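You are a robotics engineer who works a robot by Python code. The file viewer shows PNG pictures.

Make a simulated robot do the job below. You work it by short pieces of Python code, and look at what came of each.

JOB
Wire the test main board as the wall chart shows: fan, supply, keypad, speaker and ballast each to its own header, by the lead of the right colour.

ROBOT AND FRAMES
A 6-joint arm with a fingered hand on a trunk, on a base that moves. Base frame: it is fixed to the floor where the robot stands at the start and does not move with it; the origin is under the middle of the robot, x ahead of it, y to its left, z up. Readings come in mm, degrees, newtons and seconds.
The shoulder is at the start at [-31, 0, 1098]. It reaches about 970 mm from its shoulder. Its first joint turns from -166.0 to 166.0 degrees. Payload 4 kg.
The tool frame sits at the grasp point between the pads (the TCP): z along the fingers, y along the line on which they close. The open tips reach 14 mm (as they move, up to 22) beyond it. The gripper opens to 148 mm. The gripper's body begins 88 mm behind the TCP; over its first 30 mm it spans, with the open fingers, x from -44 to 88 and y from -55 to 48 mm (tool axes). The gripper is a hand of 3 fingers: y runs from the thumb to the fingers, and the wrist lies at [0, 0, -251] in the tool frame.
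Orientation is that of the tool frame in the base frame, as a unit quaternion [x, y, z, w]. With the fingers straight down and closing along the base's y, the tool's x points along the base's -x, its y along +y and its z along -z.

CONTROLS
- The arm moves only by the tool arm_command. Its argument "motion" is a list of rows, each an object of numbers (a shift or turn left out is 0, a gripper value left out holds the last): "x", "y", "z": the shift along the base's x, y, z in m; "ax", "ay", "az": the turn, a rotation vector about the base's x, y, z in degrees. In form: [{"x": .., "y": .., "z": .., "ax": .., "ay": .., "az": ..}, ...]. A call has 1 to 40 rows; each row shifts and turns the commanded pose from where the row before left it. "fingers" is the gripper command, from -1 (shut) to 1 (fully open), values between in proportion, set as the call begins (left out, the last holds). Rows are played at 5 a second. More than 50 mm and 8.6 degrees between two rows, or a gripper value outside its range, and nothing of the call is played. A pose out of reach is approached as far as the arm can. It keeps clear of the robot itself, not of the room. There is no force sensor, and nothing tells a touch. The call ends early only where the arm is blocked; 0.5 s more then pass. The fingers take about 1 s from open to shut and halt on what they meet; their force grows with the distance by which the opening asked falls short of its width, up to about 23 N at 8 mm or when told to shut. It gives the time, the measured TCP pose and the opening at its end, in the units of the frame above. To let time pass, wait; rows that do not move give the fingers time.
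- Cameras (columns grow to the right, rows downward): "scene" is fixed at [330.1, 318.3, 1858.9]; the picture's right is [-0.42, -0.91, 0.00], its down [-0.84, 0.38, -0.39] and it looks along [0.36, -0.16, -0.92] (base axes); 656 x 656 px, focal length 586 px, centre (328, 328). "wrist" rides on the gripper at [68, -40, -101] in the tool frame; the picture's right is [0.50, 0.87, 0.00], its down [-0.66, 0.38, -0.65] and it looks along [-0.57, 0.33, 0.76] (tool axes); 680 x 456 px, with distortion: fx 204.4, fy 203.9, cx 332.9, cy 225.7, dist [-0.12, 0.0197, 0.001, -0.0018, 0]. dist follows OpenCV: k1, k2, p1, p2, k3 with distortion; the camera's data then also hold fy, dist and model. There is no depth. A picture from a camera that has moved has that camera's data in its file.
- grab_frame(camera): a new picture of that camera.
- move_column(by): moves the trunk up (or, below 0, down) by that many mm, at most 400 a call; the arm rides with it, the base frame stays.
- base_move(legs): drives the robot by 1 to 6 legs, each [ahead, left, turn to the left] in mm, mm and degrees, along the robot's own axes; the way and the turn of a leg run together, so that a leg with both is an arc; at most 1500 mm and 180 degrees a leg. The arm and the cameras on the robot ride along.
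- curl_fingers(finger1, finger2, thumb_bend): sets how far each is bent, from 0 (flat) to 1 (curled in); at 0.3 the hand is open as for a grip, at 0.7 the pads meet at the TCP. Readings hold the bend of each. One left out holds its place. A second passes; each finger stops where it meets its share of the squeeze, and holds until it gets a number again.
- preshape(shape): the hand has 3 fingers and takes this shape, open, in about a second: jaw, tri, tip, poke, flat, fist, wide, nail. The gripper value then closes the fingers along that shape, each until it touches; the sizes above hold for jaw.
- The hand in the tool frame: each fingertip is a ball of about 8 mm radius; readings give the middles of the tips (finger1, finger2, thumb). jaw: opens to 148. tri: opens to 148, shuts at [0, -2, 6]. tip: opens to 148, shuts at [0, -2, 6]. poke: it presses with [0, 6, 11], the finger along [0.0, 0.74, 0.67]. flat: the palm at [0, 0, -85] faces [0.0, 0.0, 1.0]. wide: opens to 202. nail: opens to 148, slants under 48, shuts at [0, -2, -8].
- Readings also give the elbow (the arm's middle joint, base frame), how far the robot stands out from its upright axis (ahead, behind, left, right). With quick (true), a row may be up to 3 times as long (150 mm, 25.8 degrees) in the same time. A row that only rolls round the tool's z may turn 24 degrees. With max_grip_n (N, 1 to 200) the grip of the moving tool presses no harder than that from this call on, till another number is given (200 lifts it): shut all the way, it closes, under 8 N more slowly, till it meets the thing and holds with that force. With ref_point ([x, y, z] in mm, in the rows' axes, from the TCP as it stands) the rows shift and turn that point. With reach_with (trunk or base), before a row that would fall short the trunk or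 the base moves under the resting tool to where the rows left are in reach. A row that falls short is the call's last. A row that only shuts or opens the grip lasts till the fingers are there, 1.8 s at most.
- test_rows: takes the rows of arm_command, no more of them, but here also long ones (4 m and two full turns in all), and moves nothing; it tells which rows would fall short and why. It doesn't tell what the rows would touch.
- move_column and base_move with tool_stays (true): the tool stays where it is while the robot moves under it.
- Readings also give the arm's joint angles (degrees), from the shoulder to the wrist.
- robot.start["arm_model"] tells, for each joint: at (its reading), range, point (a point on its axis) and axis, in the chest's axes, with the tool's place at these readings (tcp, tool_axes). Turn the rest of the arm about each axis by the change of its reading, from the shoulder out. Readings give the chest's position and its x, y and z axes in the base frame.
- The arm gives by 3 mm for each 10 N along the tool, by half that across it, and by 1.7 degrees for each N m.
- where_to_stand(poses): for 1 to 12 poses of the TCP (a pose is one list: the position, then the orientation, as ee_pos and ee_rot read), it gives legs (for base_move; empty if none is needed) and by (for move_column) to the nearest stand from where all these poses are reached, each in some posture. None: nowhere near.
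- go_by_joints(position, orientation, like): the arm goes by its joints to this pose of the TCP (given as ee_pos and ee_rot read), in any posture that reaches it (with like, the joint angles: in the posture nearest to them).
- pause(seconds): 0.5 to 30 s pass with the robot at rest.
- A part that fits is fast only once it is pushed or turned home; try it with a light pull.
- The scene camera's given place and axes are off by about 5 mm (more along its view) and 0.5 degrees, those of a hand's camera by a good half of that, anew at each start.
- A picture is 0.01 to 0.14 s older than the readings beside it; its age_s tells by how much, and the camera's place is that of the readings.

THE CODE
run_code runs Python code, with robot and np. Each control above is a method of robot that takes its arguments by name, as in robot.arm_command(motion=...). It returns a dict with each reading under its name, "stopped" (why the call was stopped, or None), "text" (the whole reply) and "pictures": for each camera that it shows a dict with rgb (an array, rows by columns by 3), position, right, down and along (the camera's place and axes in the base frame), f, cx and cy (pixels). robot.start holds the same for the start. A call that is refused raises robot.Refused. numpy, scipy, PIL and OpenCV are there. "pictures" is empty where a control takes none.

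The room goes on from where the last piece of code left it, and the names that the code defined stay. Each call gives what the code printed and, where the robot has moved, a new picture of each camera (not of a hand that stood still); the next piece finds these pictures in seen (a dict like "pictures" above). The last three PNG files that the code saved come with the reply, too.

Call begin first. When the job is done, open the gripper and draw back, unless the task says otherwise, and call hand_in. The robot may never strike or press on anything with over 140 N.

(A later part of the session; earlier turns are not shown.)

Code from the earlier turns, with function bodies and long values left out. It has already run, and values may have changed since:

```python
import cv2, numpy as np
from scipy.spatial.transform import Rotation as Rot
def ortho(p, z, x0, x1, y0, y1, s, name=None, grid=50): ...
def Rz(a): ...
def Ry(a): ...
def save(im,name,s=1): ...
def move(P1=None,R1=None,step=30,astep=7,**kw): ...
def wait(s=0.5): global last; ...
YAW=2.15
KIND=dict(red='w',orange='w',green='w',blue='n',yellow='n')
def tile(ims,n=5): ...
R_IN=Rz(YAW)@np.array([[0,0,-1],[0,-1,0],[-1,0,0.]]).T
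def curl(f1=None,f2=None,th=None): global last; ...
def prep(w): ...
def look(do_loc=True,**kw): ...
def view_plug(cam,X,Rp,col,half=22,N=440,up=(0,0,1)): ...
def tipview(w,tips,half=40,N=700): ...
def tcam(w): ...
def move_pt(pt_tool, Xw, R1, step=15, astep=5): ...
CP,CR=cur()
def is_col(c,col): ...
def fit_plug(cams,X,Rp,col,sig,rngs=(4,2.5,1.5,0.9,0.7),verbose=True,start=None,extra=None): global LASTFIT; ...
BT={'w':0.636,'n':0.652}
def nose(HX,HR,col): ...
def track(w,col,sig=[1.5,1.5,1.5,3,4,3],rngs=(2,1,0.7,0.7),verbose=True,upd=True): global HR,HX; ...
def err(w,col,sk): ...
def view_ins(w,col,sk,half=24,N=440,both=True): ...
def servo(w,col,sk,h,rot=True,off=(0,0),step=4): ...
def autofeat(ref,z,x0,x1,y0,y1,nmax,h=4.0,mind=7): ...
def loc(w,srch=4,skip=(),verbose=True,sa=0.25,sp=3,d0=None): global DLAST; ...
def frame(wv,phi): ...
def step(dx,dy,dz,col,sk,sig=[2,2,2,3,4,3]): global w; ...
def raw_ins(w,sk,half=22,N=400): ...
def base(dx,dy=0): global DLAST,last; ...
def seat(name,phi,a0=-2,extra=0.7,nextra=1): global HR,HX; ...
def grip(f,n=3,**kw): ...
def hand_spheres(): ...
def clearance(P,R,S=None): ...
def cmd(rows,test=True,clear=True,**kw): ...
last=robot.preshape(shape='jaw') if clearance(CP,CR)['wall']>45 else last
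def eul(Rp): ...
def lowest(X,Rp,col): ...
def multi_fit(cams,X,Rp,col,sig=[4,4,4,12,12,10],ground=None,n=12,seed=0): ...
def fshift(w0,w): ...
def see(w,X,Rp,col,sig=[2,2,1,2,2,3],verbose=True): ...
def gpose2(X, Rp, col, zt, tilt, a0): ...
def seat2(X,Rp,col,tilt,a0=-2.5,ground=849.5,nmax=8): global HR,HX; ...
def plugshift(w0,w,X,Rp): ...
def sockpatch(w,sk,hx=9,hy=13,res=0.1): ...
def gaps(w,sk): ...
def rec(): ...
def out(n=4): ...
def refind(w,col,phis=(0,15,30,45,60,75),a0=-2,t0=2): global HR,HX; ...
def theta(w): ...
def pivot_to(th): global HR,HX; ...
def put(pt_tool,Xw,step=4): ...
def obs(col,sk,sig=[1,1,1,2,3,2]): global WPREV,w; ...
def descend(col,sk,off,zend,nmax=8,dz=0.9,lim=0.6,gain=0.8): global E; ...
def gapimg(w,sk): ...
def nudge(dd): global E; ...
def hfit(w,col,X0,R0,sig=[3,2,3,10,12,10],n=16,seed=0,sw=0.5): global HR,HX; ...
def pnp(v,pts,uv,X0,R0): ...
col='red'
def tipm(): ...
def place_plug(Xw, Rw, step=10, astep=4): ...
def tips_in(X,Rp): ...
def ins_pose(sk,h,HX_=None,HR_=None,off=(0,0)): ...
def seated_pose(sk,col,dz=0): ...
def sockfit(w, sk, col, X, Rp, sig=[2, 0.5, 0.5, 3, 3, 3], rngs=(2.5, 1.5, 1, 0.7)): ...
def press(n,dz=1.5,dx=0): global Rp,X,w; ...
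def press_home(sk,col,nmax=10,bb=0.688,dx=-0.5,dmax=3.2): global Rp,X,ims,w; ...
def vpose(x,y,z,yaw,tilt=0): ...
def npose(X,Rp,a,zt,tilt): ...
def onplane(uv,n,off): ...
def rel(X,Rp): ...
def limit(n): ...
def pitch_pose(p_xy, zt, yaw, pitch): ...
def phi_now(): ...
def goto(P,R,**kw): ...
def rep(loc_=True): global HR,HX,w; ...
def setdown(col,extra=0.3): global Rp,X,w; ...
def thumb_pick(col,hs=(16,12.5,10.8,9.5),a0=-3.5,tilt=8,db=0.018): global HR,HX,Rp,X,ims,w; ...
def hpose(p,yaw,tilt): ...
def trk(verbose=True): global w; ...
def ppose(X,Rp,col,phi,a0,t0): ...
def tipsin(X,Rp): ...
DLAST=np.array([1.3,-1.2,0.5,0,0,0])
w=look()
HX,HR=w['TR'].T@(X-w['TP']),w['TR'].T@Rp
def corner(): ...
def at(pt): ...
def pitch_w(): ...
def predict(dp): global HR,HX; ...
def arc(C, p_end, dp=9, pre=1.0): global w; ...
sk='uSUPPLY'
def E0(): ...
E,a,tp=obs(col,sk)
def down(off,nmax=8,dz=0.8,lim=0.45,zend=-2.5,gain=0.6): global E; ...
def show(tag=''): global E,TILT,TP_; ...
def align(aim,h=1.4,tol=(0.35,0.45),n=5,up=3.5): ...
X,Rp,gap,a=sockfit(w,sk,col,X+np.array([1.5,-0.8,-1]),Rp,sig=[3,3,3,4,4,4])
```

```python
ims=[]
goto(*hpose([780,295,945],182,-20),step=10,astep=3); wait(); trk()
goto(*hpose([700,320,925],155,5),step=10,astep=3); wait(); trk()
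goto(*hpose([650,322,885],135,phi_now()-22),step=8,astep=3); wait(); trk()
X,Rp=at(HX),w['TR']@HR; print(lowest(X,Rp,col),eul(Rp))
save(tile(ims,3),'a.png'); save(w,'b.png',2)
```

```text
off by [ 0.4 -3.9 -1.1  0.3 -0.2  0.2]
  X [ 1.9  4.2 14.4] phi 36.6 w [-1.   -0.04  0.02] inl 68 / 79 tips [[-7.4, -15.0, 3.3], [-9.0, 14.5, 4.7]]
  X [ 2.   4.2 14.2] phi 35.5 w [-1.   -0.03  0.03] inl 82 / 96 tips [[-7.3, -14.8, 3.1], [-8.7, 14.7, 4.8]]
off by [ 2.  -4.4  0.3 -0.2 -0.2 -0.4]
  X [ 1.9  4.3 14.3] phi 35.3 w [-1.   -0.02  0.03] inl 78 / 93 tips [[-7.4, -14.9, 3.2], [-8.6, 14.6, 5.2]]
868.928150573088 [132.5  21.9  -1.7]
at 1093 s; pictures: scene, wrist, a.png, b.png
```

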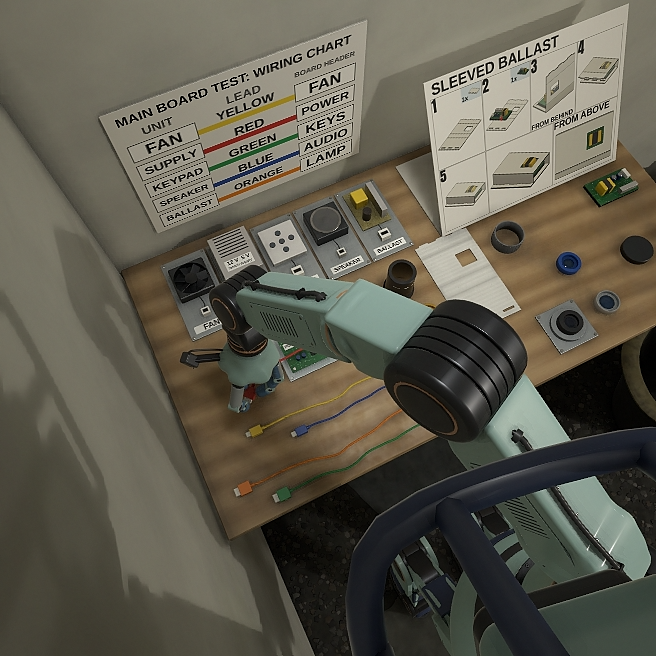

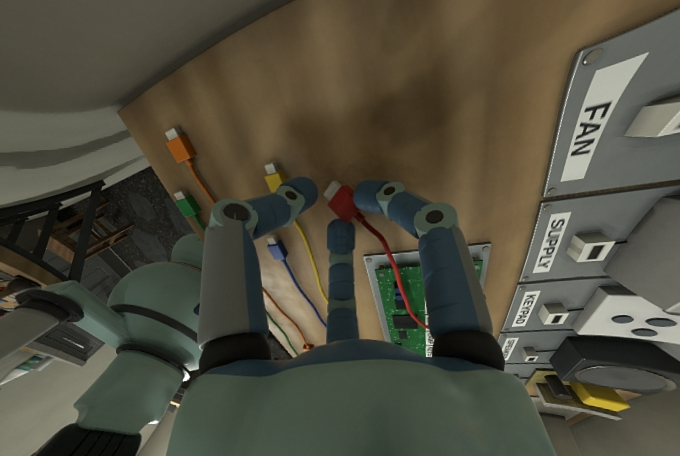

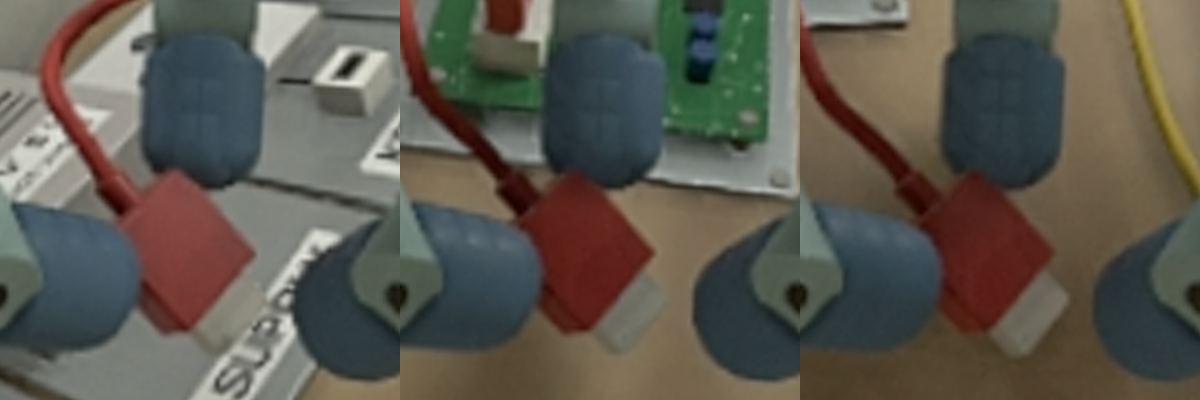

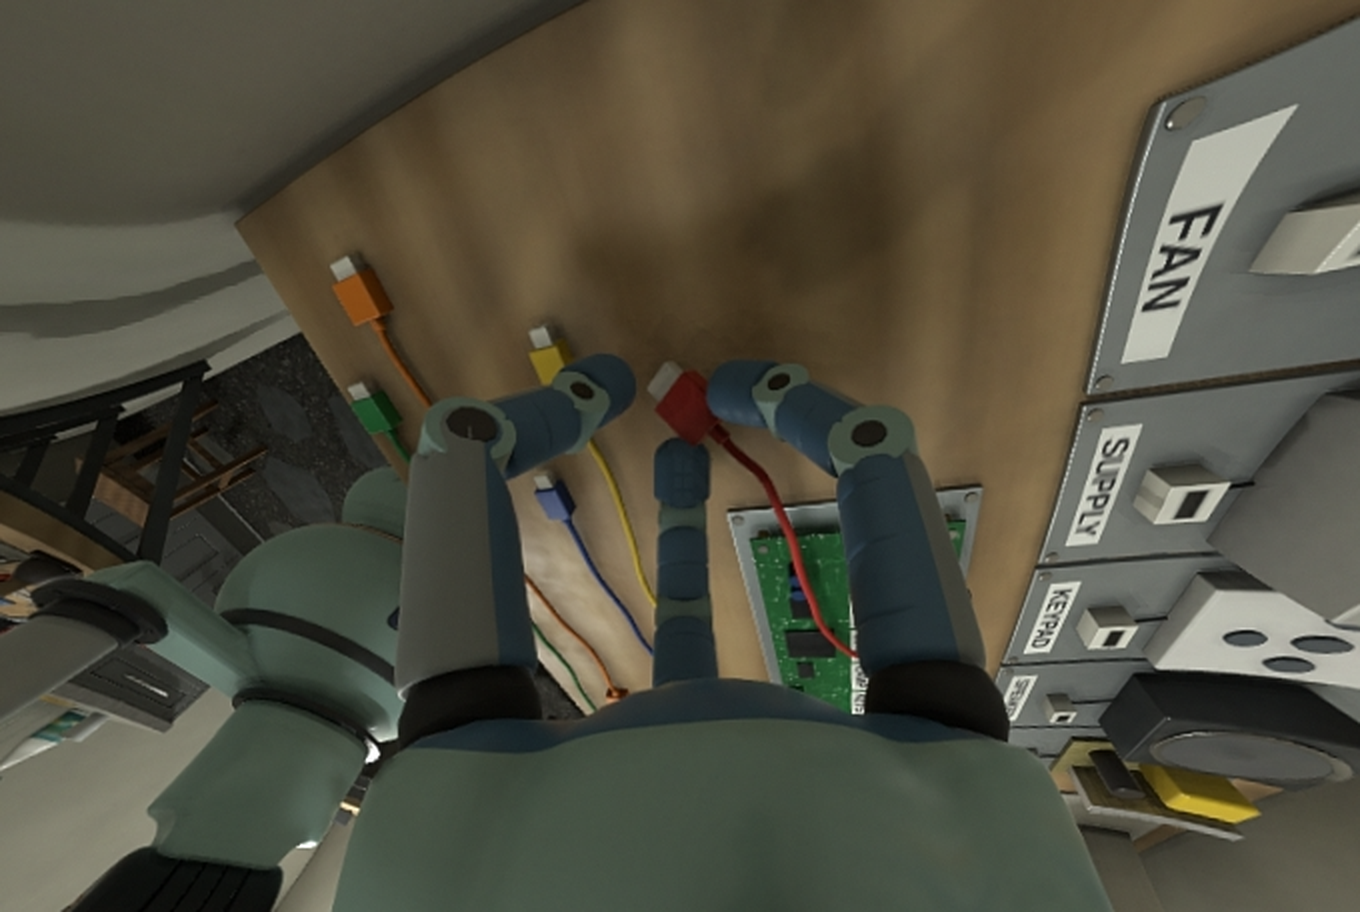

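```python
move(CP+[0,0,-18.2],step=4); wait(); trk(); X,Rp=at(HX),w['TR']@HR; print(lowest(X,Rp,col),eul(Rp))
curl(0.60,0.60,0.58); wait(); move(CP+[0,0,8],step=4); wait(); w=look()
X,Rp=multi_fit(w['cam'],X,Rp,col,sig=[4,4,3,10,12,10],ground=850.2,n=16); print(rel(X,Rp))
save(view_plug(w['cam'],X,Rp,col,35,500),'b.png')
```

```text
off by [ 1.1 -4.1  0.5 -0.2 -0.2 -0.4]
  X [ 2.1  4.3 14.1] phi 36.2 w [-1.   -0.03  0.01] inl 66 / 83 tips [[-7.4, -14.6, 3.2], [-8.4, 14.9, 4.5]]
850.4068424508467 [132.9  22.8   0. ]
off by [ 0.2 -4.6 -0.8 -0.2 -0.2 -0.4]
loc [ 0.17 -2.32 -0.98 -0.2  -0.06 -0.35] inl 10 / 13 med 0.14
multi [645.3 324.9 859.8] [133.   23.2   0.1] (0, 0) lowest 850.2
[[-10.6, -21.2, 12.9], [-13.1, 24.9, 12.7], [33.0, 3.6, 23.7]]
at 1098 s; pictures: scene, wrist, b.png
```

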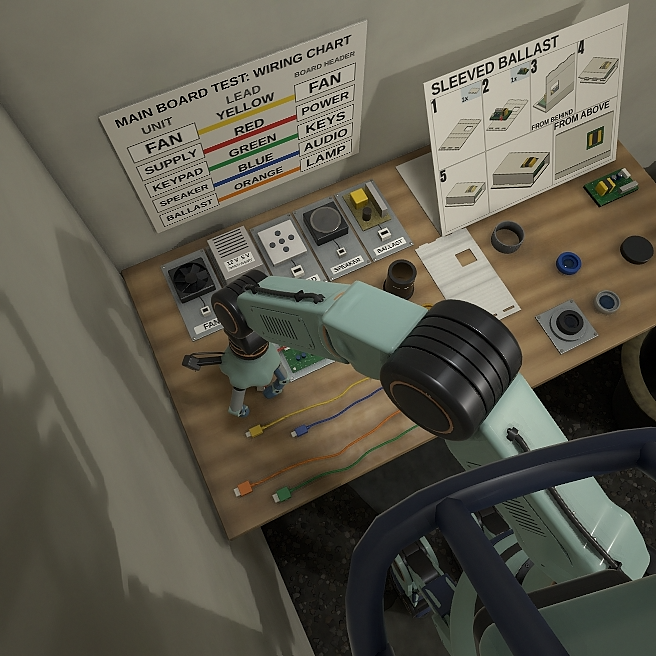

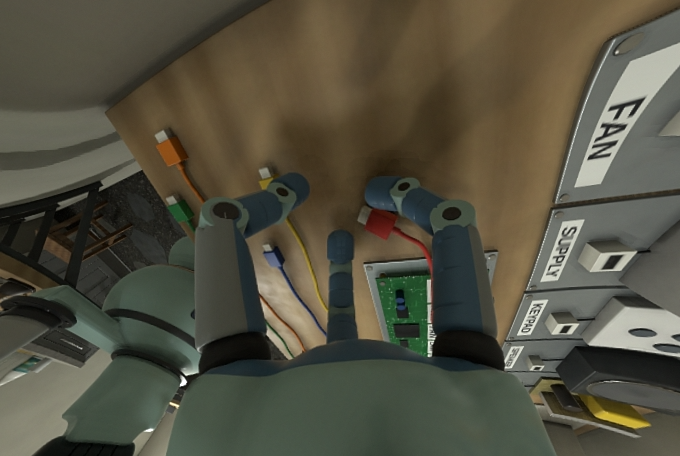

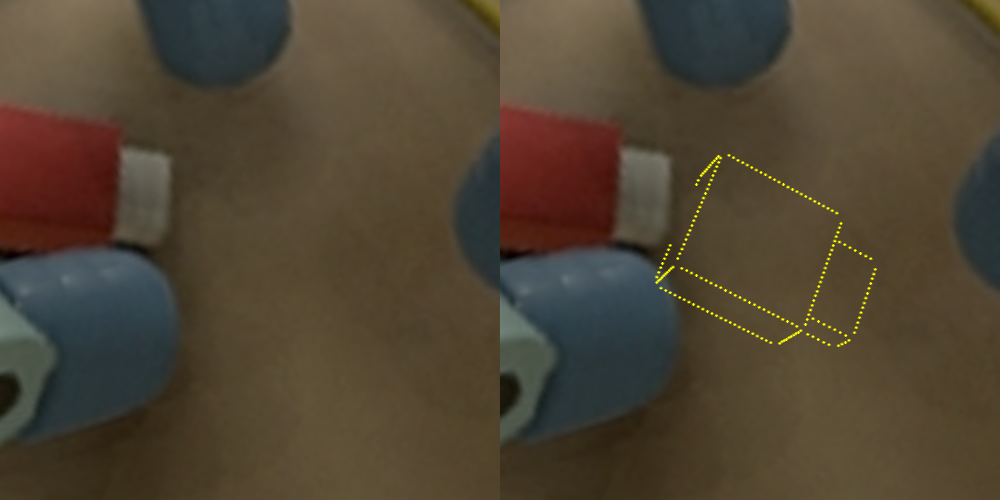

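```python
def find_plug(w,col,near,z=857,rad=60,yaws=None,ground=850.3):
    s=2; x0,x1,y0,y1=near[0]-rad,near[0]+rad,near[1]-rad,near[1]+rad
    im=ortho(w['cam'],z,x0,x1,y0,y1,s,grid=0); m=is_col(im.reshape(-1,3).astype(np.float32),col).reshape(im.shape[:2]).astype(np.uint8)
    dt=cv2.distanceTransform(m,cv2.DIST_L2,3); dt=cv2.GaussianBlur(dt,(0,0),3); r,c=np.unravel_index(dt.argmax(),dt.shape)
    X0=np.array([x1-r/s,y1-c/s,z-0.5]); best=None
    ex=(lambda X,R:[(lowest(X,R,col)-ground)/0.8]) if ground else None
    for yw in (yaws if yaws is not None else range(0,360,20)):
        for p in (0,14):
            X2,R2=fit_plug(w['cam'],X0,Rz(yw)@Ry(p),col,[4,4,3,10,10,12],rngs=(3.5,2,1.2,0.8),verbose=False,extra=ex)
            if best is None or LASTFIT['inl']>best[0]: best=(LASTFIT['inl'],X2,R2)
    return multi_fit(w['cam'],best[1],best[2],col,sig=[2,2,2,5,7,5],ground=ground,n=8)
move(CP+[0,0,25],step=8); goto(*hpose([668,305,895],150,22),step=10); wait(); w=look()
X,Rp=find_plug(w,col,(668,305),yaws=range(110,200,15))
save(view_plug(w['cam'],X,Rp,col,35,500),'b.png')
```

```text
off by [ 0.3 -4.3 -0.5 -0.2 -0.2 -0.4]
off by [ 0.5 -4.   1.2  0.2  0.   0.2]
loc [ 0.18 -1.95  0.35  0.04  0.06  0.02] inl 9 / 14 med 0.32
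multi [665.8 300.2 858.4] [151.7  17.8  -0.9] (72, 84) lowest 850.2
at 1101 s; pictures: scene, wrist, b.png
```

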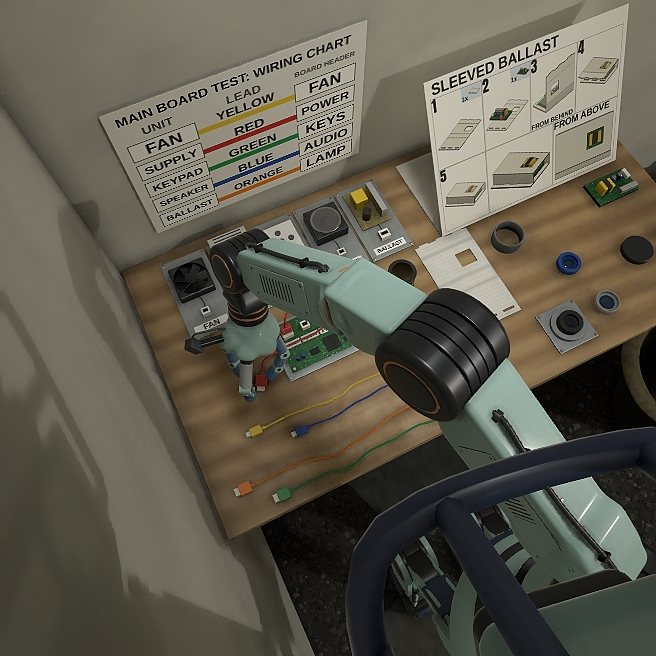

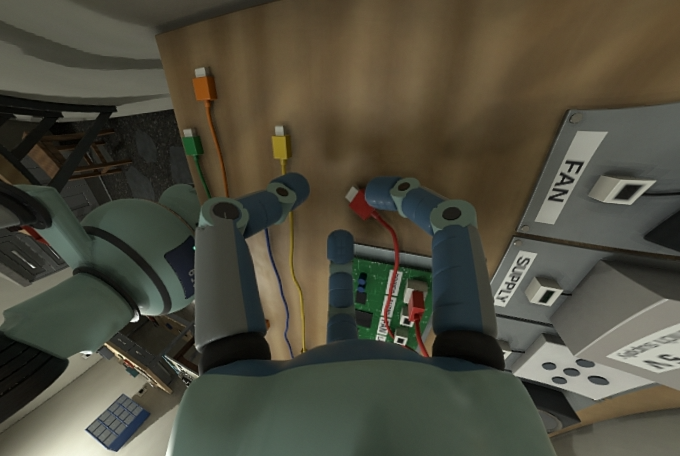

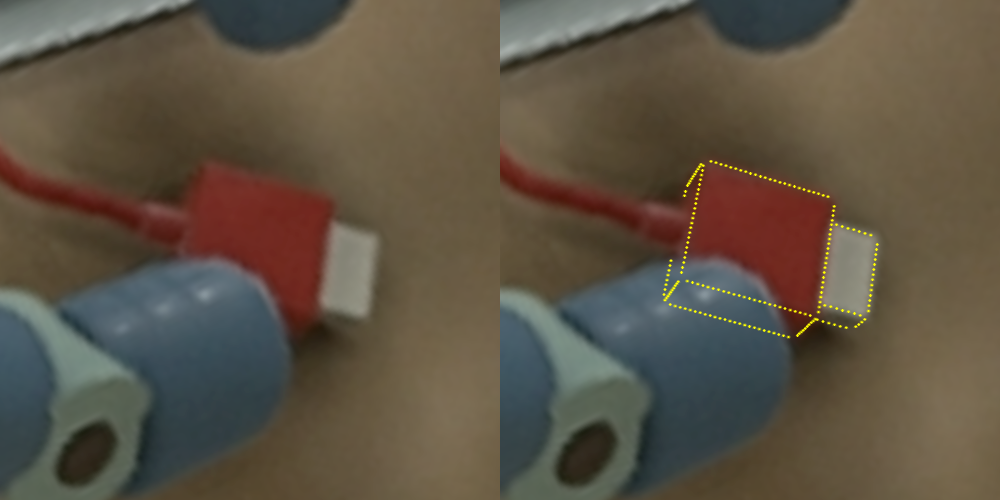

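```python
def tilt_pick(col,tilt=42,a0=-3,t0=0.0,hmin=9.8):
    global X,Rp,w,HX,HR,ims
    b=BT[KIND[col]]; ims=[]; curl(b-0.022,b-0.022,0.6)
    zf=lambda: max(850.4+hmin,(X+Rp@[a0,0,t0])[2])
    for dz in (18,7,2.0):
        goto(*gpose2(X,Rp,col,zf()+dz,tilt,a0),step=6,astep=4); wait(); w=look(verbose=False); X,Rp=see(w,X,Rp,col,sig=[2,2,1.2,3,4,3]); print(tipsin(X,Rp),w['d'][:3].round(1),w['nf'])
    ims.append(tipview(w,[],30,400))
    curl(b-0.004,b-0.004,0.6)
    goto(*gpose2(X,Rp,col,zf(),tilt,a0),step=3); wait(); w=look(verbose=False); X,Rp=see(w,X,Rp,col,sig=[2,2,1.2,3,4,3]); print(tipsin(X,Rp),w['d'][:3].round(1),last['joint angles'])
    HX,HR=w['TR'].T@(X-w['TP']),w['TR'].T@Rp; ims.append(tipview(w,[],30,400))
    save(tile(ims,2),'a.png'); save(view_plug(w['cam'],X,Rp,col,30,440),'b.png')
tilt_pick(col,42,-3.5,-0.5,9.6)
```

```text
off by [ 2.4 -4.4  0.  -0.3 -0.1 -0.2]
  see [666.2 299.5 858.3] [151.5  18.1  -2.3] 95 99
[[-10.9, -23.1, 14.4], [-11.5, 20.1, 15.5]] [ 1.4 -2.5  0.3] 9
off by [ 3.4 -5.9 -1.3 -0.3 -0.1  0.1]
  see [666.  299.3 857.6] [151.8  17.7  -1.2] 119 126
[[-7.9, -22.3, 4.5], [-8.2, 20.9, 4.9]] [ 2.1 -2.9 -0.2] 7
off by [ 2.3 -4.2 -0.4 -0.3 -0.1 -0.3]
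  see [666.  299.2 857.8] [151.9  18.   -1.2] 130 135
[[-5.4, -21.9, 0.6], [-5.7, 21.3, 1.0]] [ 1.7 -2.9 -0. ] 6
off by [ 3.1 -2.6 -0.1 -0.2 -0.1  0.1]
  see [666.2 299.3 857.6] [152.4  17.8  -1.1] 126 130
[[-4.1, -19.2, -0.5], [-4.0, 16.6, 0.9]] [ 2.  -1.9 -0.3] [-16.4, 58.2, 0.0, 55.3, 25.8, 89.7, 37.9]
at 1108 s; pictures: scene, wrist, a.png, b.png
```

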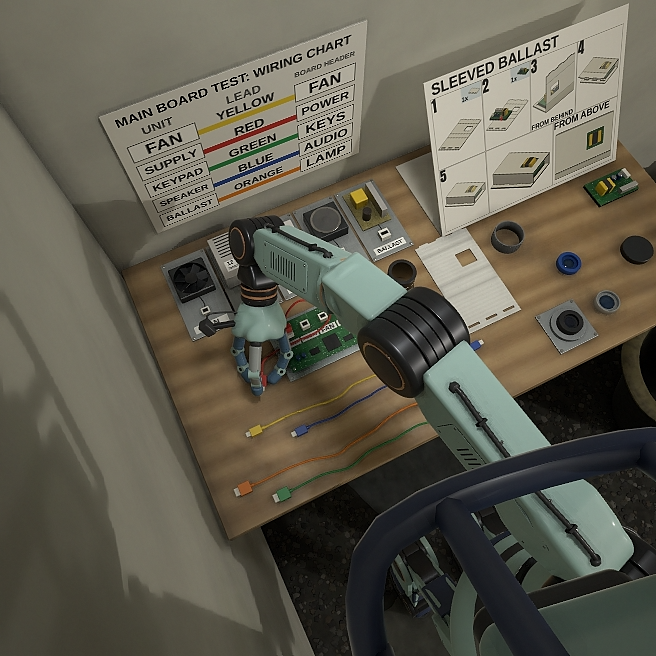

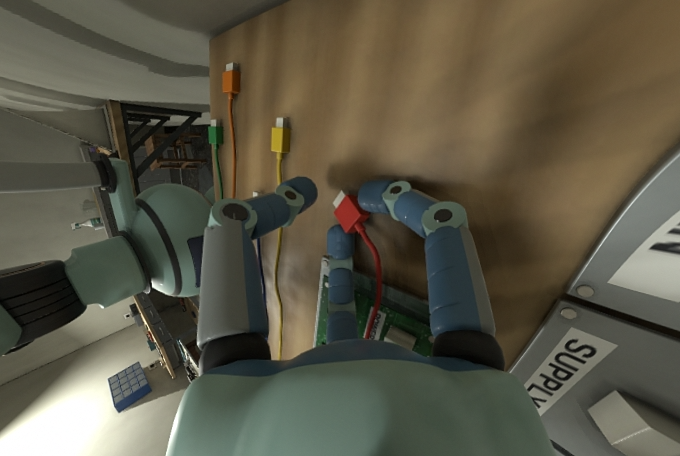

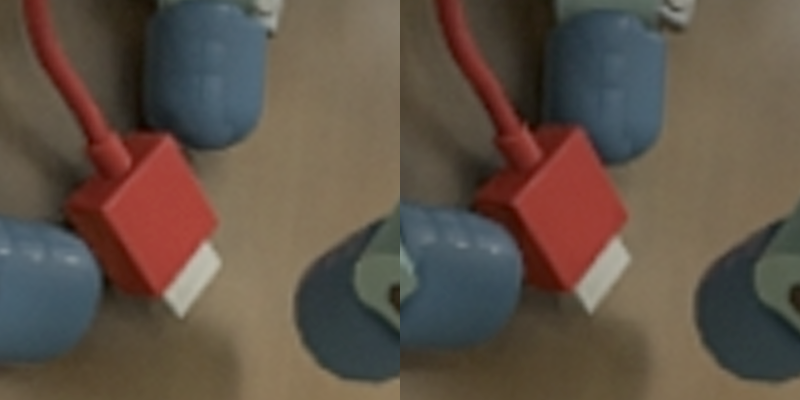

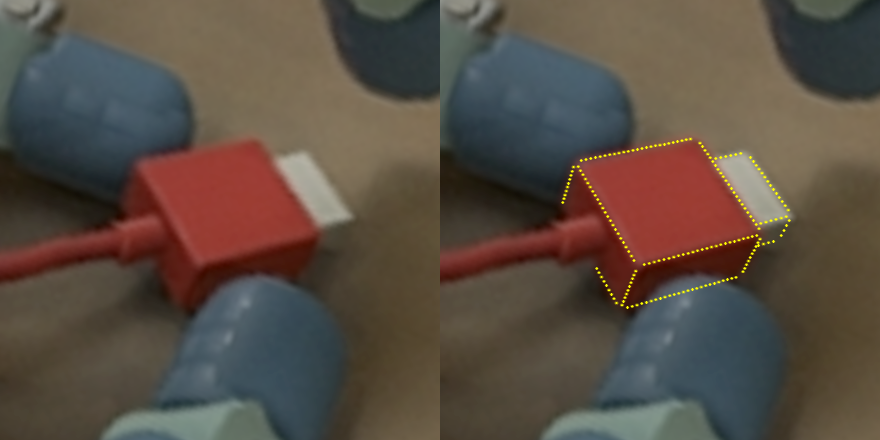

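```python
def firm(col,lift=2.0,db=0.04):
    b=BT[KIND[col]]
    curl(b+0.02,b+0.02,0.6); wait(); trk()
    if lift: move(CP+[0,0,lift])
    curl(b+db,b+db,0.6); wait(); trk(); print(last['bend'],last['fingertips'][:2])
def rebase():
    global CP,DLAST
    CP=CP+DLAST[:3]; DLAST=DLAST.copy(); DLAST[:3]=0
ims=[]; rebase(); firm(col)
move(CP+[0,0,15],step=5); wait(); trk()
save(tile(ims,3),'a.png'); save(view_plug(tcam(w),HX,HR,col,30,440,(0,0,-1)),'b.png')
```

```text
X [-0.6  6.7  9.4] phi 60.6 w [-1.    0.04  0.01] inl 90 / 98 tips [[-3.8, -16.1, 0.2], [-4.1, 15.7, 1.0]]
  X [-0.1  6.9 13.3] phi 62.8 w [-1.    0.06  0.01] inl 90 / 98 tips [[-4.6, -15.6, 1.6], [-5.0, 15.6, 2.6]]
[0.64, 0.64, 0.6] [[15.5, 6.7, 8.4], [-15.7, 7.8, 7.8]]
  X [-0.2  6.9 13.4] phi 62.6 w [-1.    0.06  0.01] inl 90 / 100 tips [[-4.6, -15.7, 1.6], [-5.0, 15.5, 2.7]]
at 1113 s; pictures: scene, wrist, a.png, b.png
```

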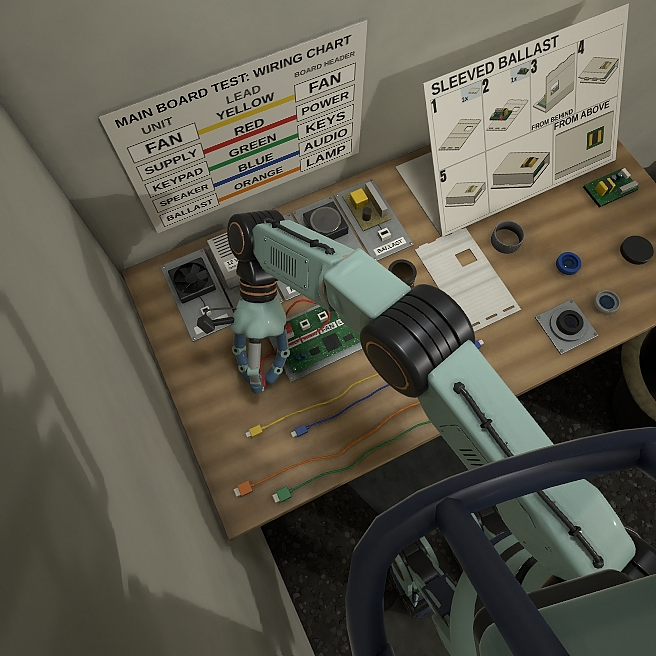

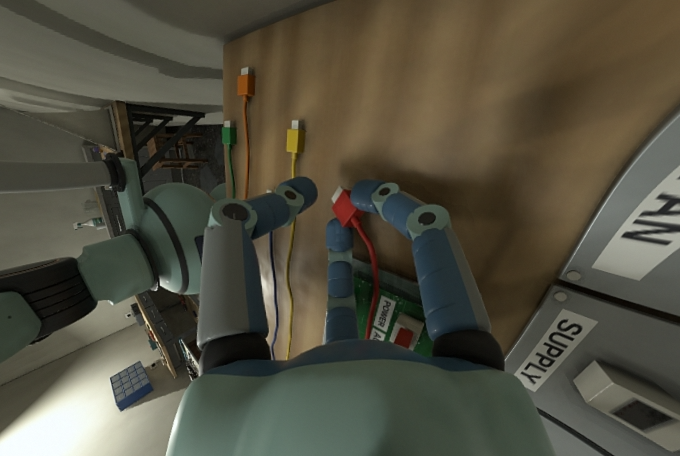

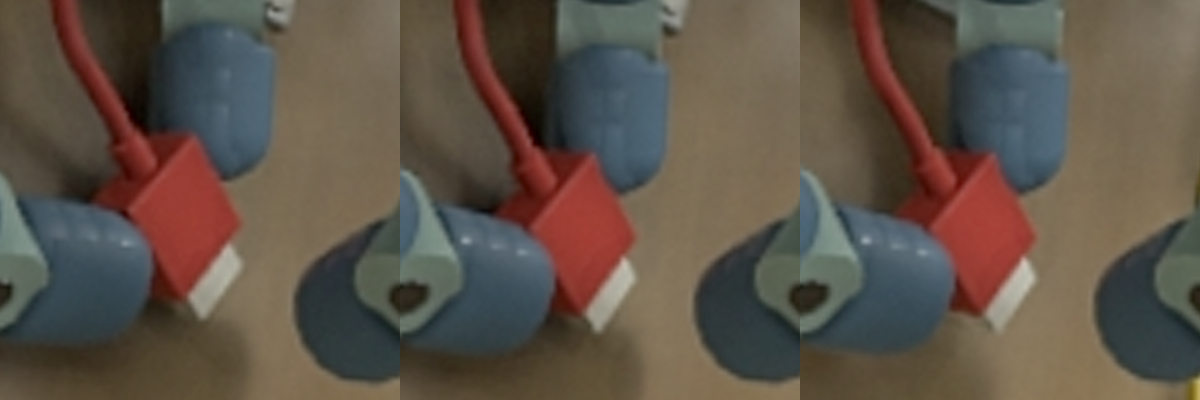

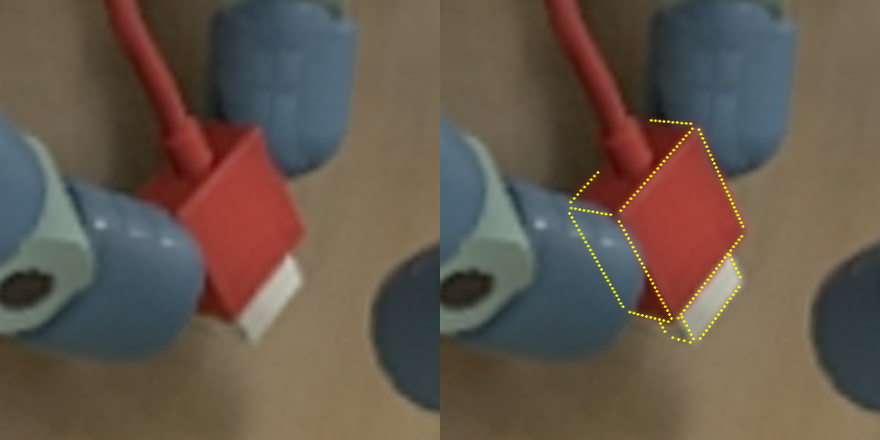

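```python
ims=[];raws=[]
goto(*hpose([690,312,925],168,15),step=10,astep=4); goto(*hpose([780,298,945],182,-15),step=12,astep=4); wait(); trk()
P1,R1=ins_pose(sk,25,off=(-5,8)); goto(P1,R1,step=8,astep=3); wait(); trk(); print(last['joint angles'],w['d'],w['nf'])
ims=[]
servo(w,col,sk,7,step=5,off=(-0.3,0.3)); show()
ok=align((-0.3,0.3),h=2.0); print(ok)
out(4)
```

```text
X [-0.3  6.9 13.8] phi 60.7 w [-1.    0.05  0.02] inl 77 / 79 tips [[-4.8, -15.9, 2.0], [-5.5, 15.3, 3.0]]
  X [-0.1  6.4 13.2] phi 63.9 w [-1.    0.05  0.04] inl 73 / 80 tips [[-4.2, -15.7, 0.9], [-5.7, 15.4, 2.0]]
[-23.5, 36.2, 0.0, 87.2, -35.6, 24.9, 53.5] [-2.04  0.03 -0.8   0.22 -0.11  0.23] 41
 E [-0.93 -0.24  7.67] tilt [ 0.1  1.5 -0. ] tips [[-4.2, -15.7, 0.8], [-5.8, 15.5, 2.0]] d [-2.1 -0.6 -0.1] t 1127.0
align E [-0.35  1.52  1.98] tilt [-0.3  2.5 -0.9] tips [[-4.3, -15.7, 1.1], [-5.7, 15.5, 1.8]] d [-1.8  0.7 -0.1] t 1131.6
align E [-0.52 -0.39  1.6 ] tilt [-0.6  3.7 -1.2] tips [[-4.5, -15.6, 1.3], [-5.7, 15.6, 1.9]] d [-1.6 -0.  -0.4] t 1136.0
align E [-0.58 -0.71  1.49] tilt [-0.9  5.1 -1.3] tips [[-4.7, -15.7, 1.4], [-5.7, 15.5, 2.0]] d [-1.4 -0.8 -0.7] t 1140.8
off by [-2.2 -3.5 -0.8  0.2 -0.1  0. ]
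align E [-0.49  0.02  1.71] tilt [-1.3  6.6 -1.6] tips [[-4.9, -15.8, 1.8], [-5.8, 15.4, 2.2]] d [-1.2 -0.7 -0.7] t 1145.1
True
at 1146 s; pictures: scene, wrist, a.png
```

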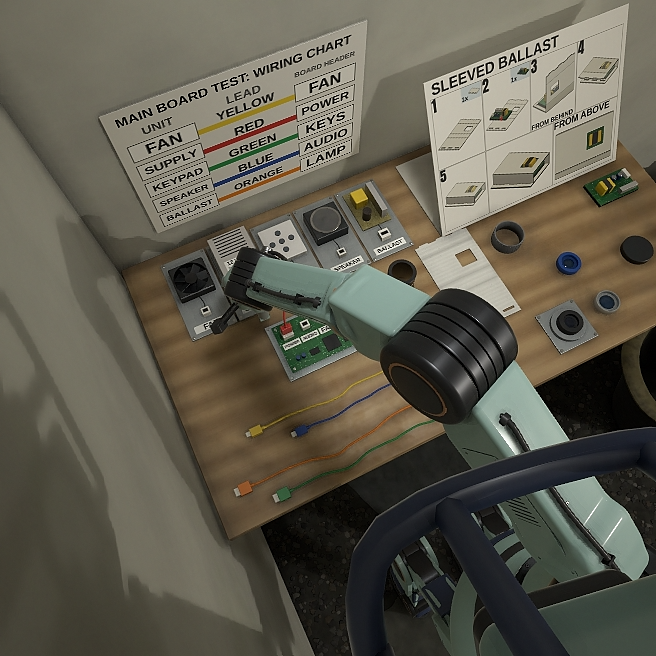

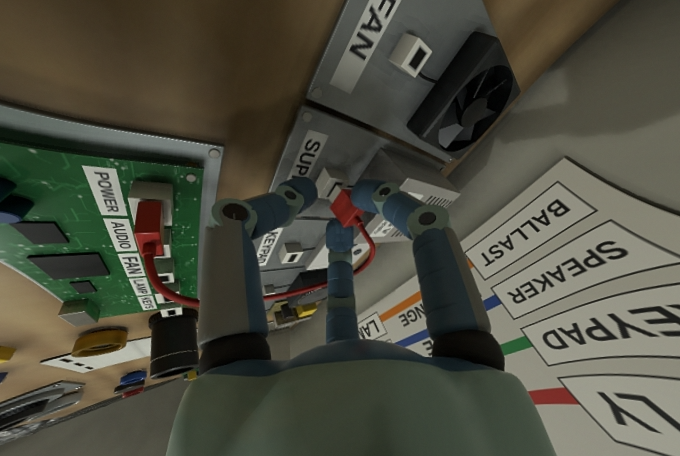

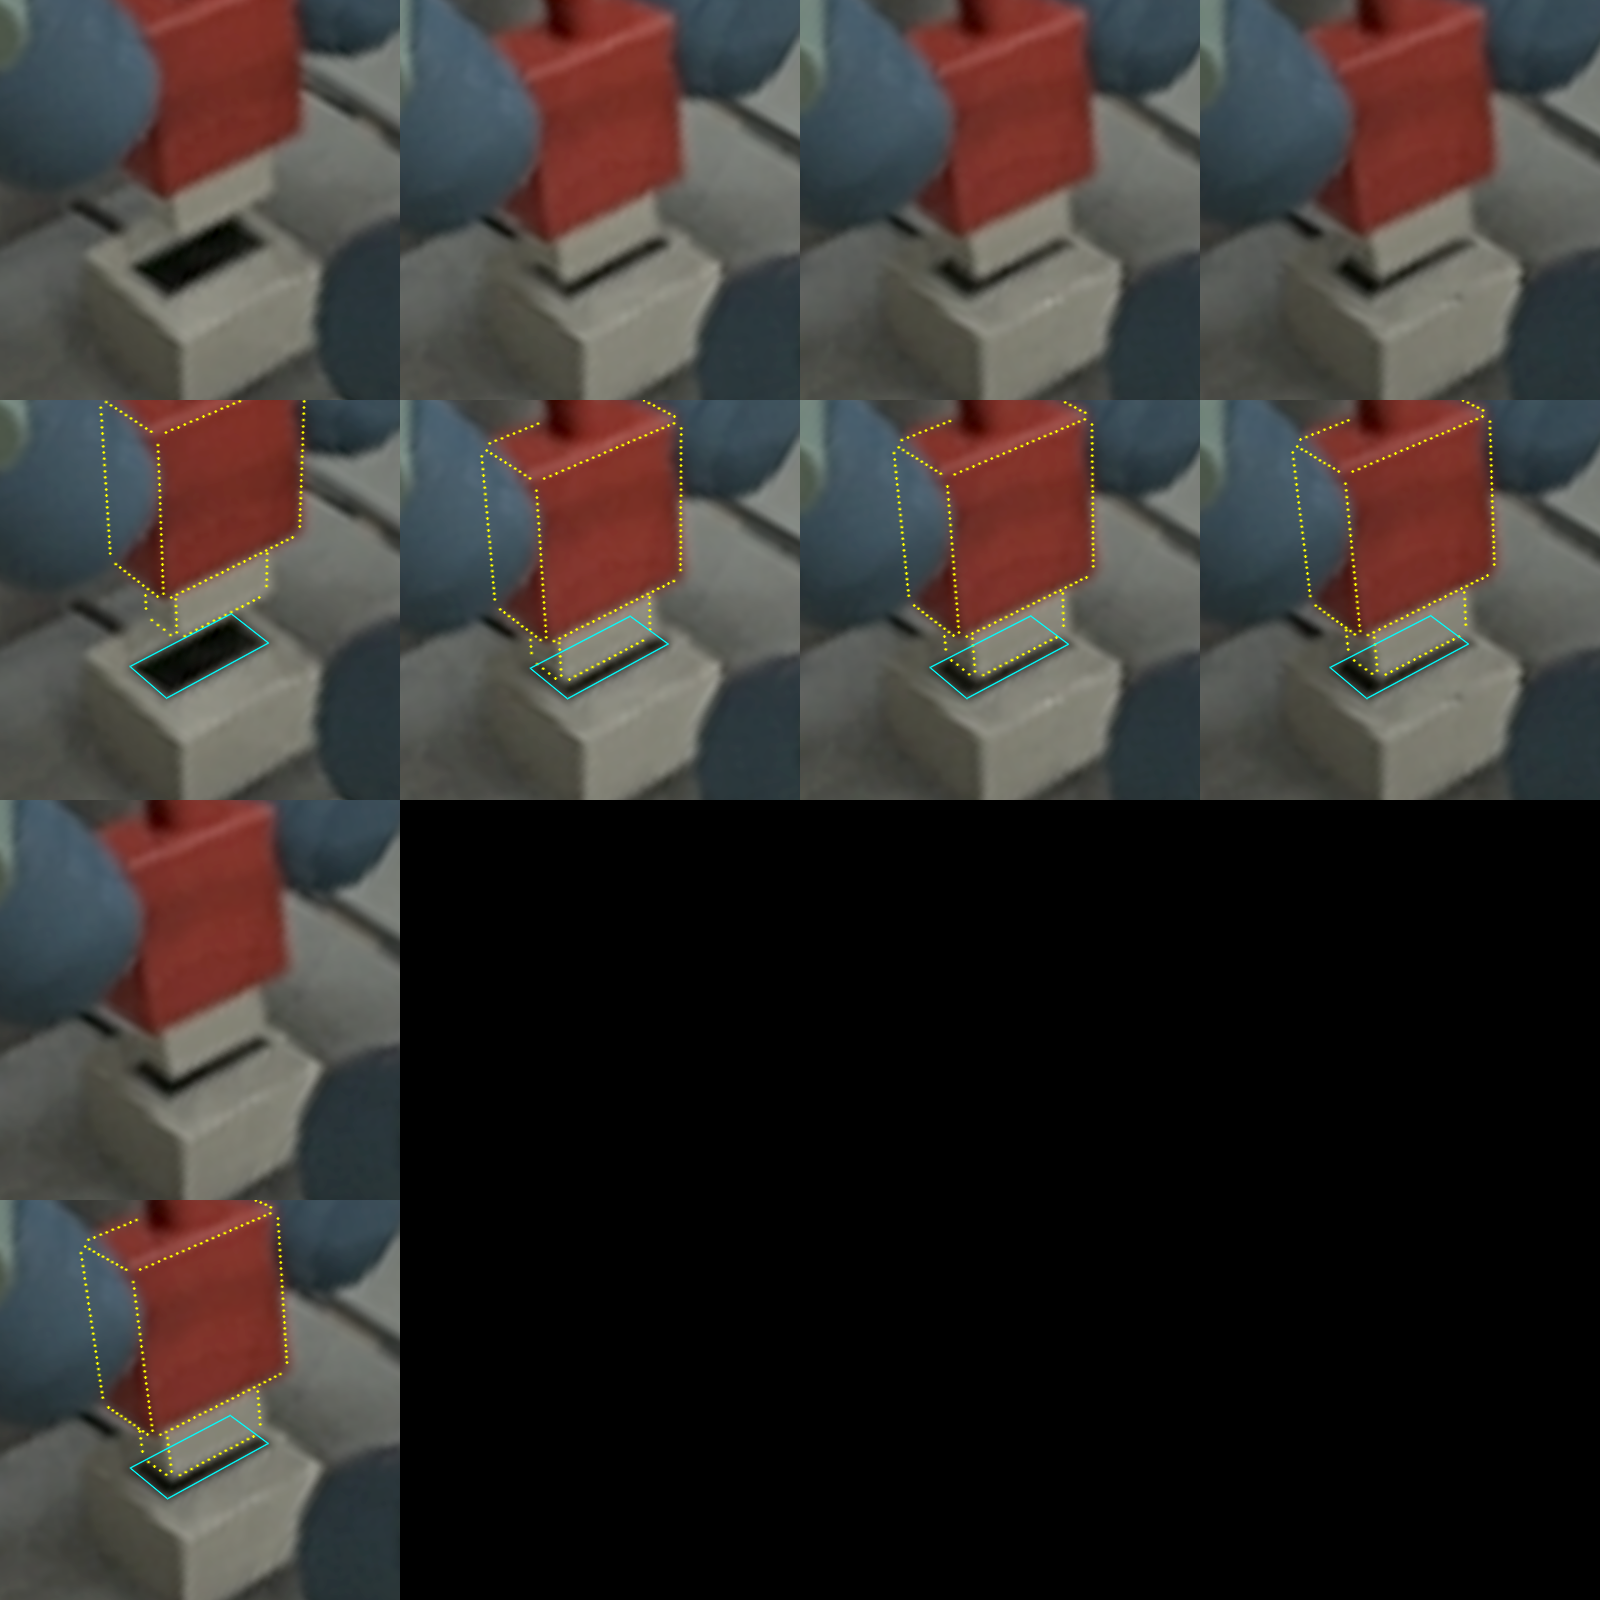

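```python
ims=[];raws=[]
move(CP+[0.6,0.2,-4.0]); wait(); show()
def depth():
    global X,Rp,GAP
    X,Rp,GAP,a=sockfit(w,sk,col,at(HX),w['TR']@HR,sig=[3,3,3,4,4,4]); print('   gap %.2f'%GAP,'tilt',a.round(1),'tips',tipsin(X,Rp),'inl',LASTFIT['inl']); return GAP,a
depth(); out(2)
```

```text
E [0.5  1.26 0.16] tilt [-4.3  9.  -2.1] tips [[-5.2, -15.7, 1.4], [-4.8, 13.9, 1.6]] d [-0.6 -1.  -0.3] t 1151.1
   gap 7.37 tilt [-6.3  9.5 -3.5] tips [[-5.9, -15.7, 2.2], [-4.6, 13.9, 1.6]] inl 68
at 1151 s; pictures: scene, wrist, a.png
```

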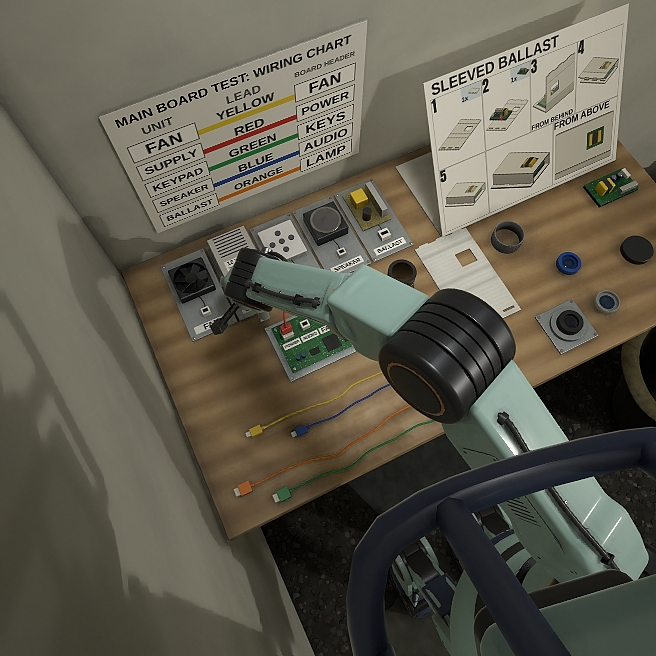

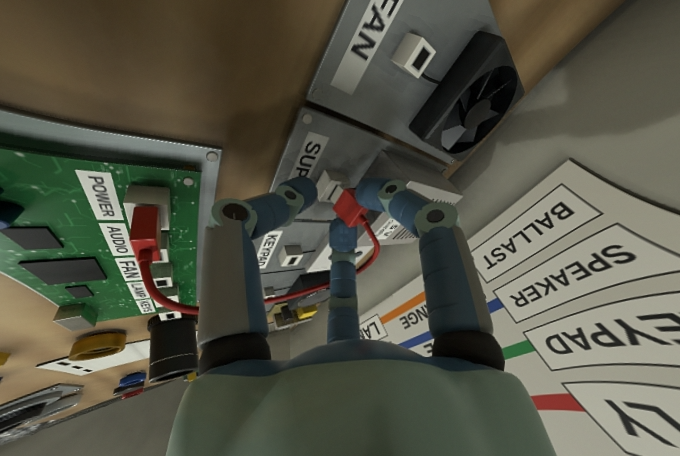

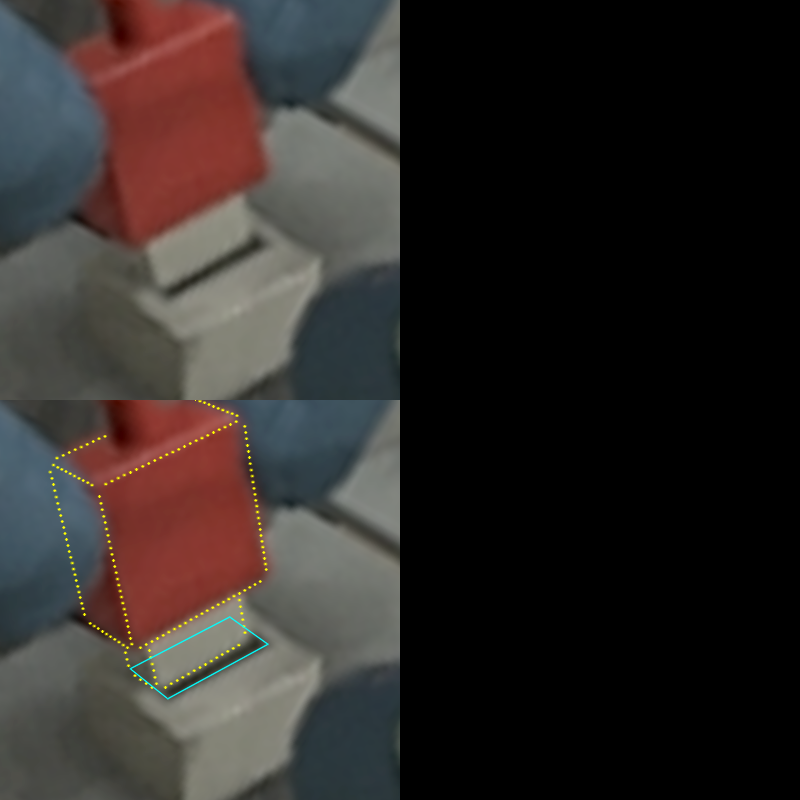

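```python
import time
t0=time.time(); _=loc(prep(dict(w)),verbose=False); t1=time.time(); track(w,col,verbose=False,upd=False); t2=time.time(); view_ins(w,col,sk,22,400,False); raw_ins(w,sk); t3=time.time(); print(t1-t0,t2-t1,t3-t2)
ims=[];raws=[]
for i in range(3):
    move(CP+[-1.3,-1.2,0.3 if i==0 else 0]); wait(); show(); depth()
    if GAP<6.6 or (abs(E0()[0])<0.4 and abs(E0()[1])<0.5): break
out(3)
```

```text
0.43534278869628906 0.25260090827941895 0.17622137069702148
 E [0.14 1.38 0.42] tilt [-3.5  6.4 -3. ] tips [[-4.9, -15.3, 1.6], [-4.9, 14.3, 1.2]] d [-0.6 -0.4 -0.4] t 1152.1
   gap 7.34 tilt [-5.   7.3 -4.5] tips [[-5.8, -15.6, 2.9], [-5.1, 14.0, 1.8]] inl 67
 E [-0.4   1.26  0.58] tilt [-1.2  4.3 -4.7] tips [[-4.6, -15.1, 0.4], [-5.4, 14.6, 1.1]] d [-1.  -0.5 -0.2] t 1153.1
   gap 7.31 tilt [-1.5  4.9 -6.6] tips [[-5.5, -15.9, 2.1], [-6.2, 13.8, 1.8]] inl 73
 E [-0.26  0.99  0.01] tilt [ 1.4  1.1 -6.7] tips [[-4.7, -14.9, 0.6], [-5.9, 14.5, 1.1]] d [-1.4 -0.5 -1. ] t 1154.1
   gap 7.01 tilt [ 1.   1.7 -8.4] tips [[-5.5, -15.4, 1.9], [-6.4, 14.0, 1.6]] inl 69
at 1154 s; pictures: scene, wrist, a.png
```

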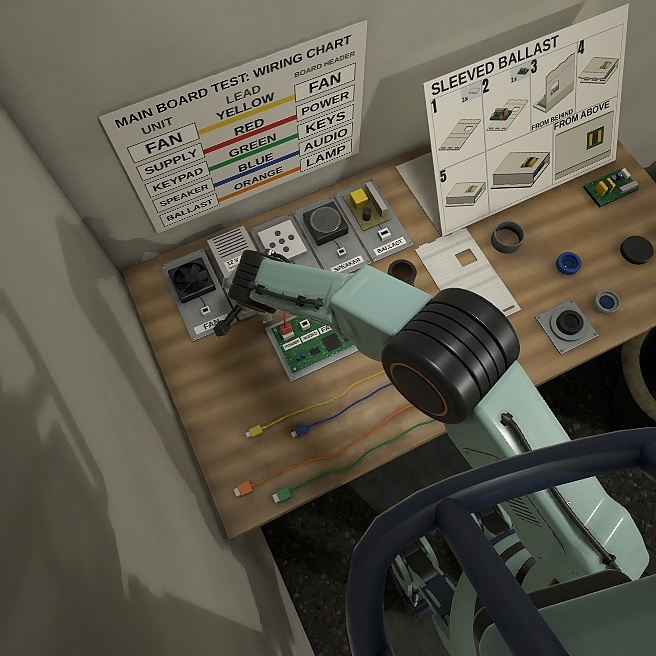

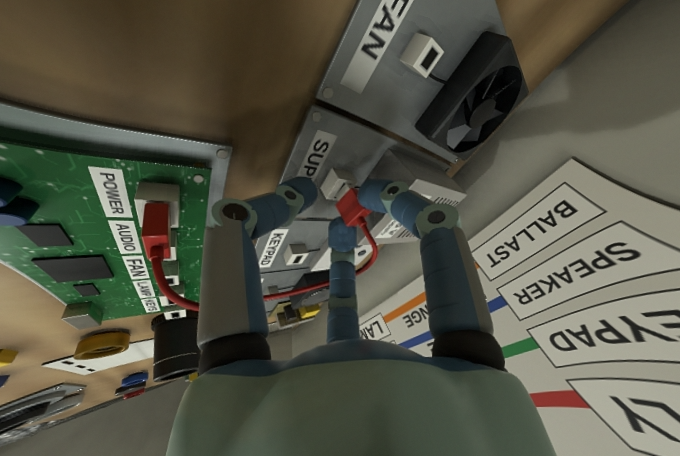

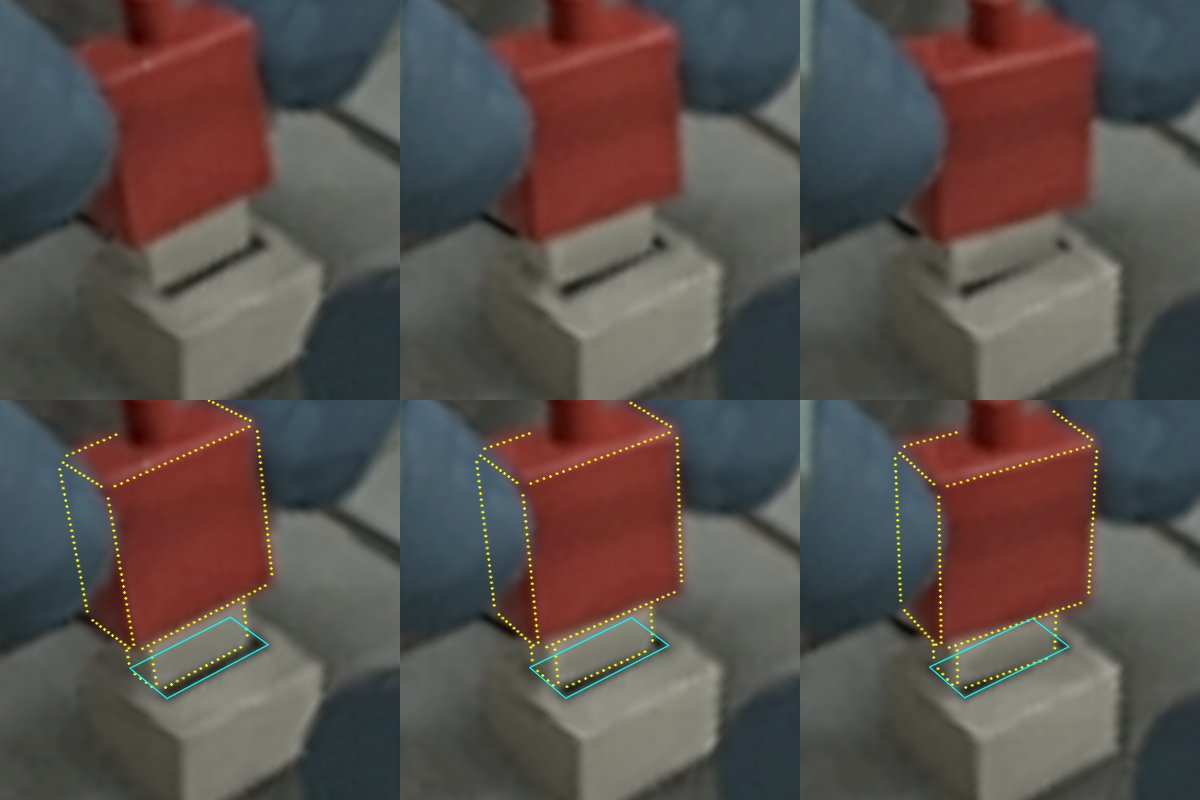

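```python
ims=[];raws=[]
move(CP+[0,0,5]); wait(); show()
def square(h,aim,lead=(0,-2.0,0)):
    pt=nose(HX,HR,col); R1=Rot.from_rotvec(lead,degrees=True).as_matrix()@(R_IN@(w['TR']@HR).T)@CR
    move_pt(pt,CP+CR@pt+Rz(YAW)@(np.r_[aim,h]-E),R1,step=3,astep=2); wait(); show('square')
square(5,(-0.3,0.3))
ok=align((-0.3,0.3),h=1.6,n=3); print(ok)
if ok: move(CP+[0,0,-2.8]); wait(); show('stroke'); depth()
out(4)
```

```text
E [-3.02  0.91  4.78] tilt [ 1.7  6.6 -7.6] tips [[-4.9, -15.4, 0.3], [-5.6, 14.4, 1.8]] d [-1.4 -0.5 -1. ] t 1155.2
square E [0.2  0.61 4.19] tilt [-0.1 -0.8 -0.6] tips [[-5.0, -15.4, 0.6], [-5.7, 14.4, 1.7]] d [-0.6 -0.1 -1.7] t 1157.4
align E [-1.    0.09  1.56] tilt [-0.1 -1.5 -0.9] tips [[-4.9, -15.4, 0.7], [-5.7, 14.4, 1.6]] d [-1.5 -0.3 -1.8] t 1159.1
align E [-0.28  0.31  1.75] tilt [-0.2 -1.6 -1.1] tips [[-4.9, -15.4, 0.7], [-5.6, 14.4, 1.5]] d [-1.4 -0.2 -1.7] t 1160.9
True
stroke E [-0.    0.34 -0.35] tilt [-0.2 -3.  -1.4] tips [[-4.4, -15.4, 0.7], [-5.1, 14.4, 1.4]] d [-1.6 -0.2 -1.5] t 1161.8
   gap 7.21 tilt [-0.5 -2.7 -1.9] tips [[-4.6, -15.4, 1.0], [-5.2, 14.4, 1.5]] inl 70
at 1162 s; pictures: scene, wrist, a.png
```

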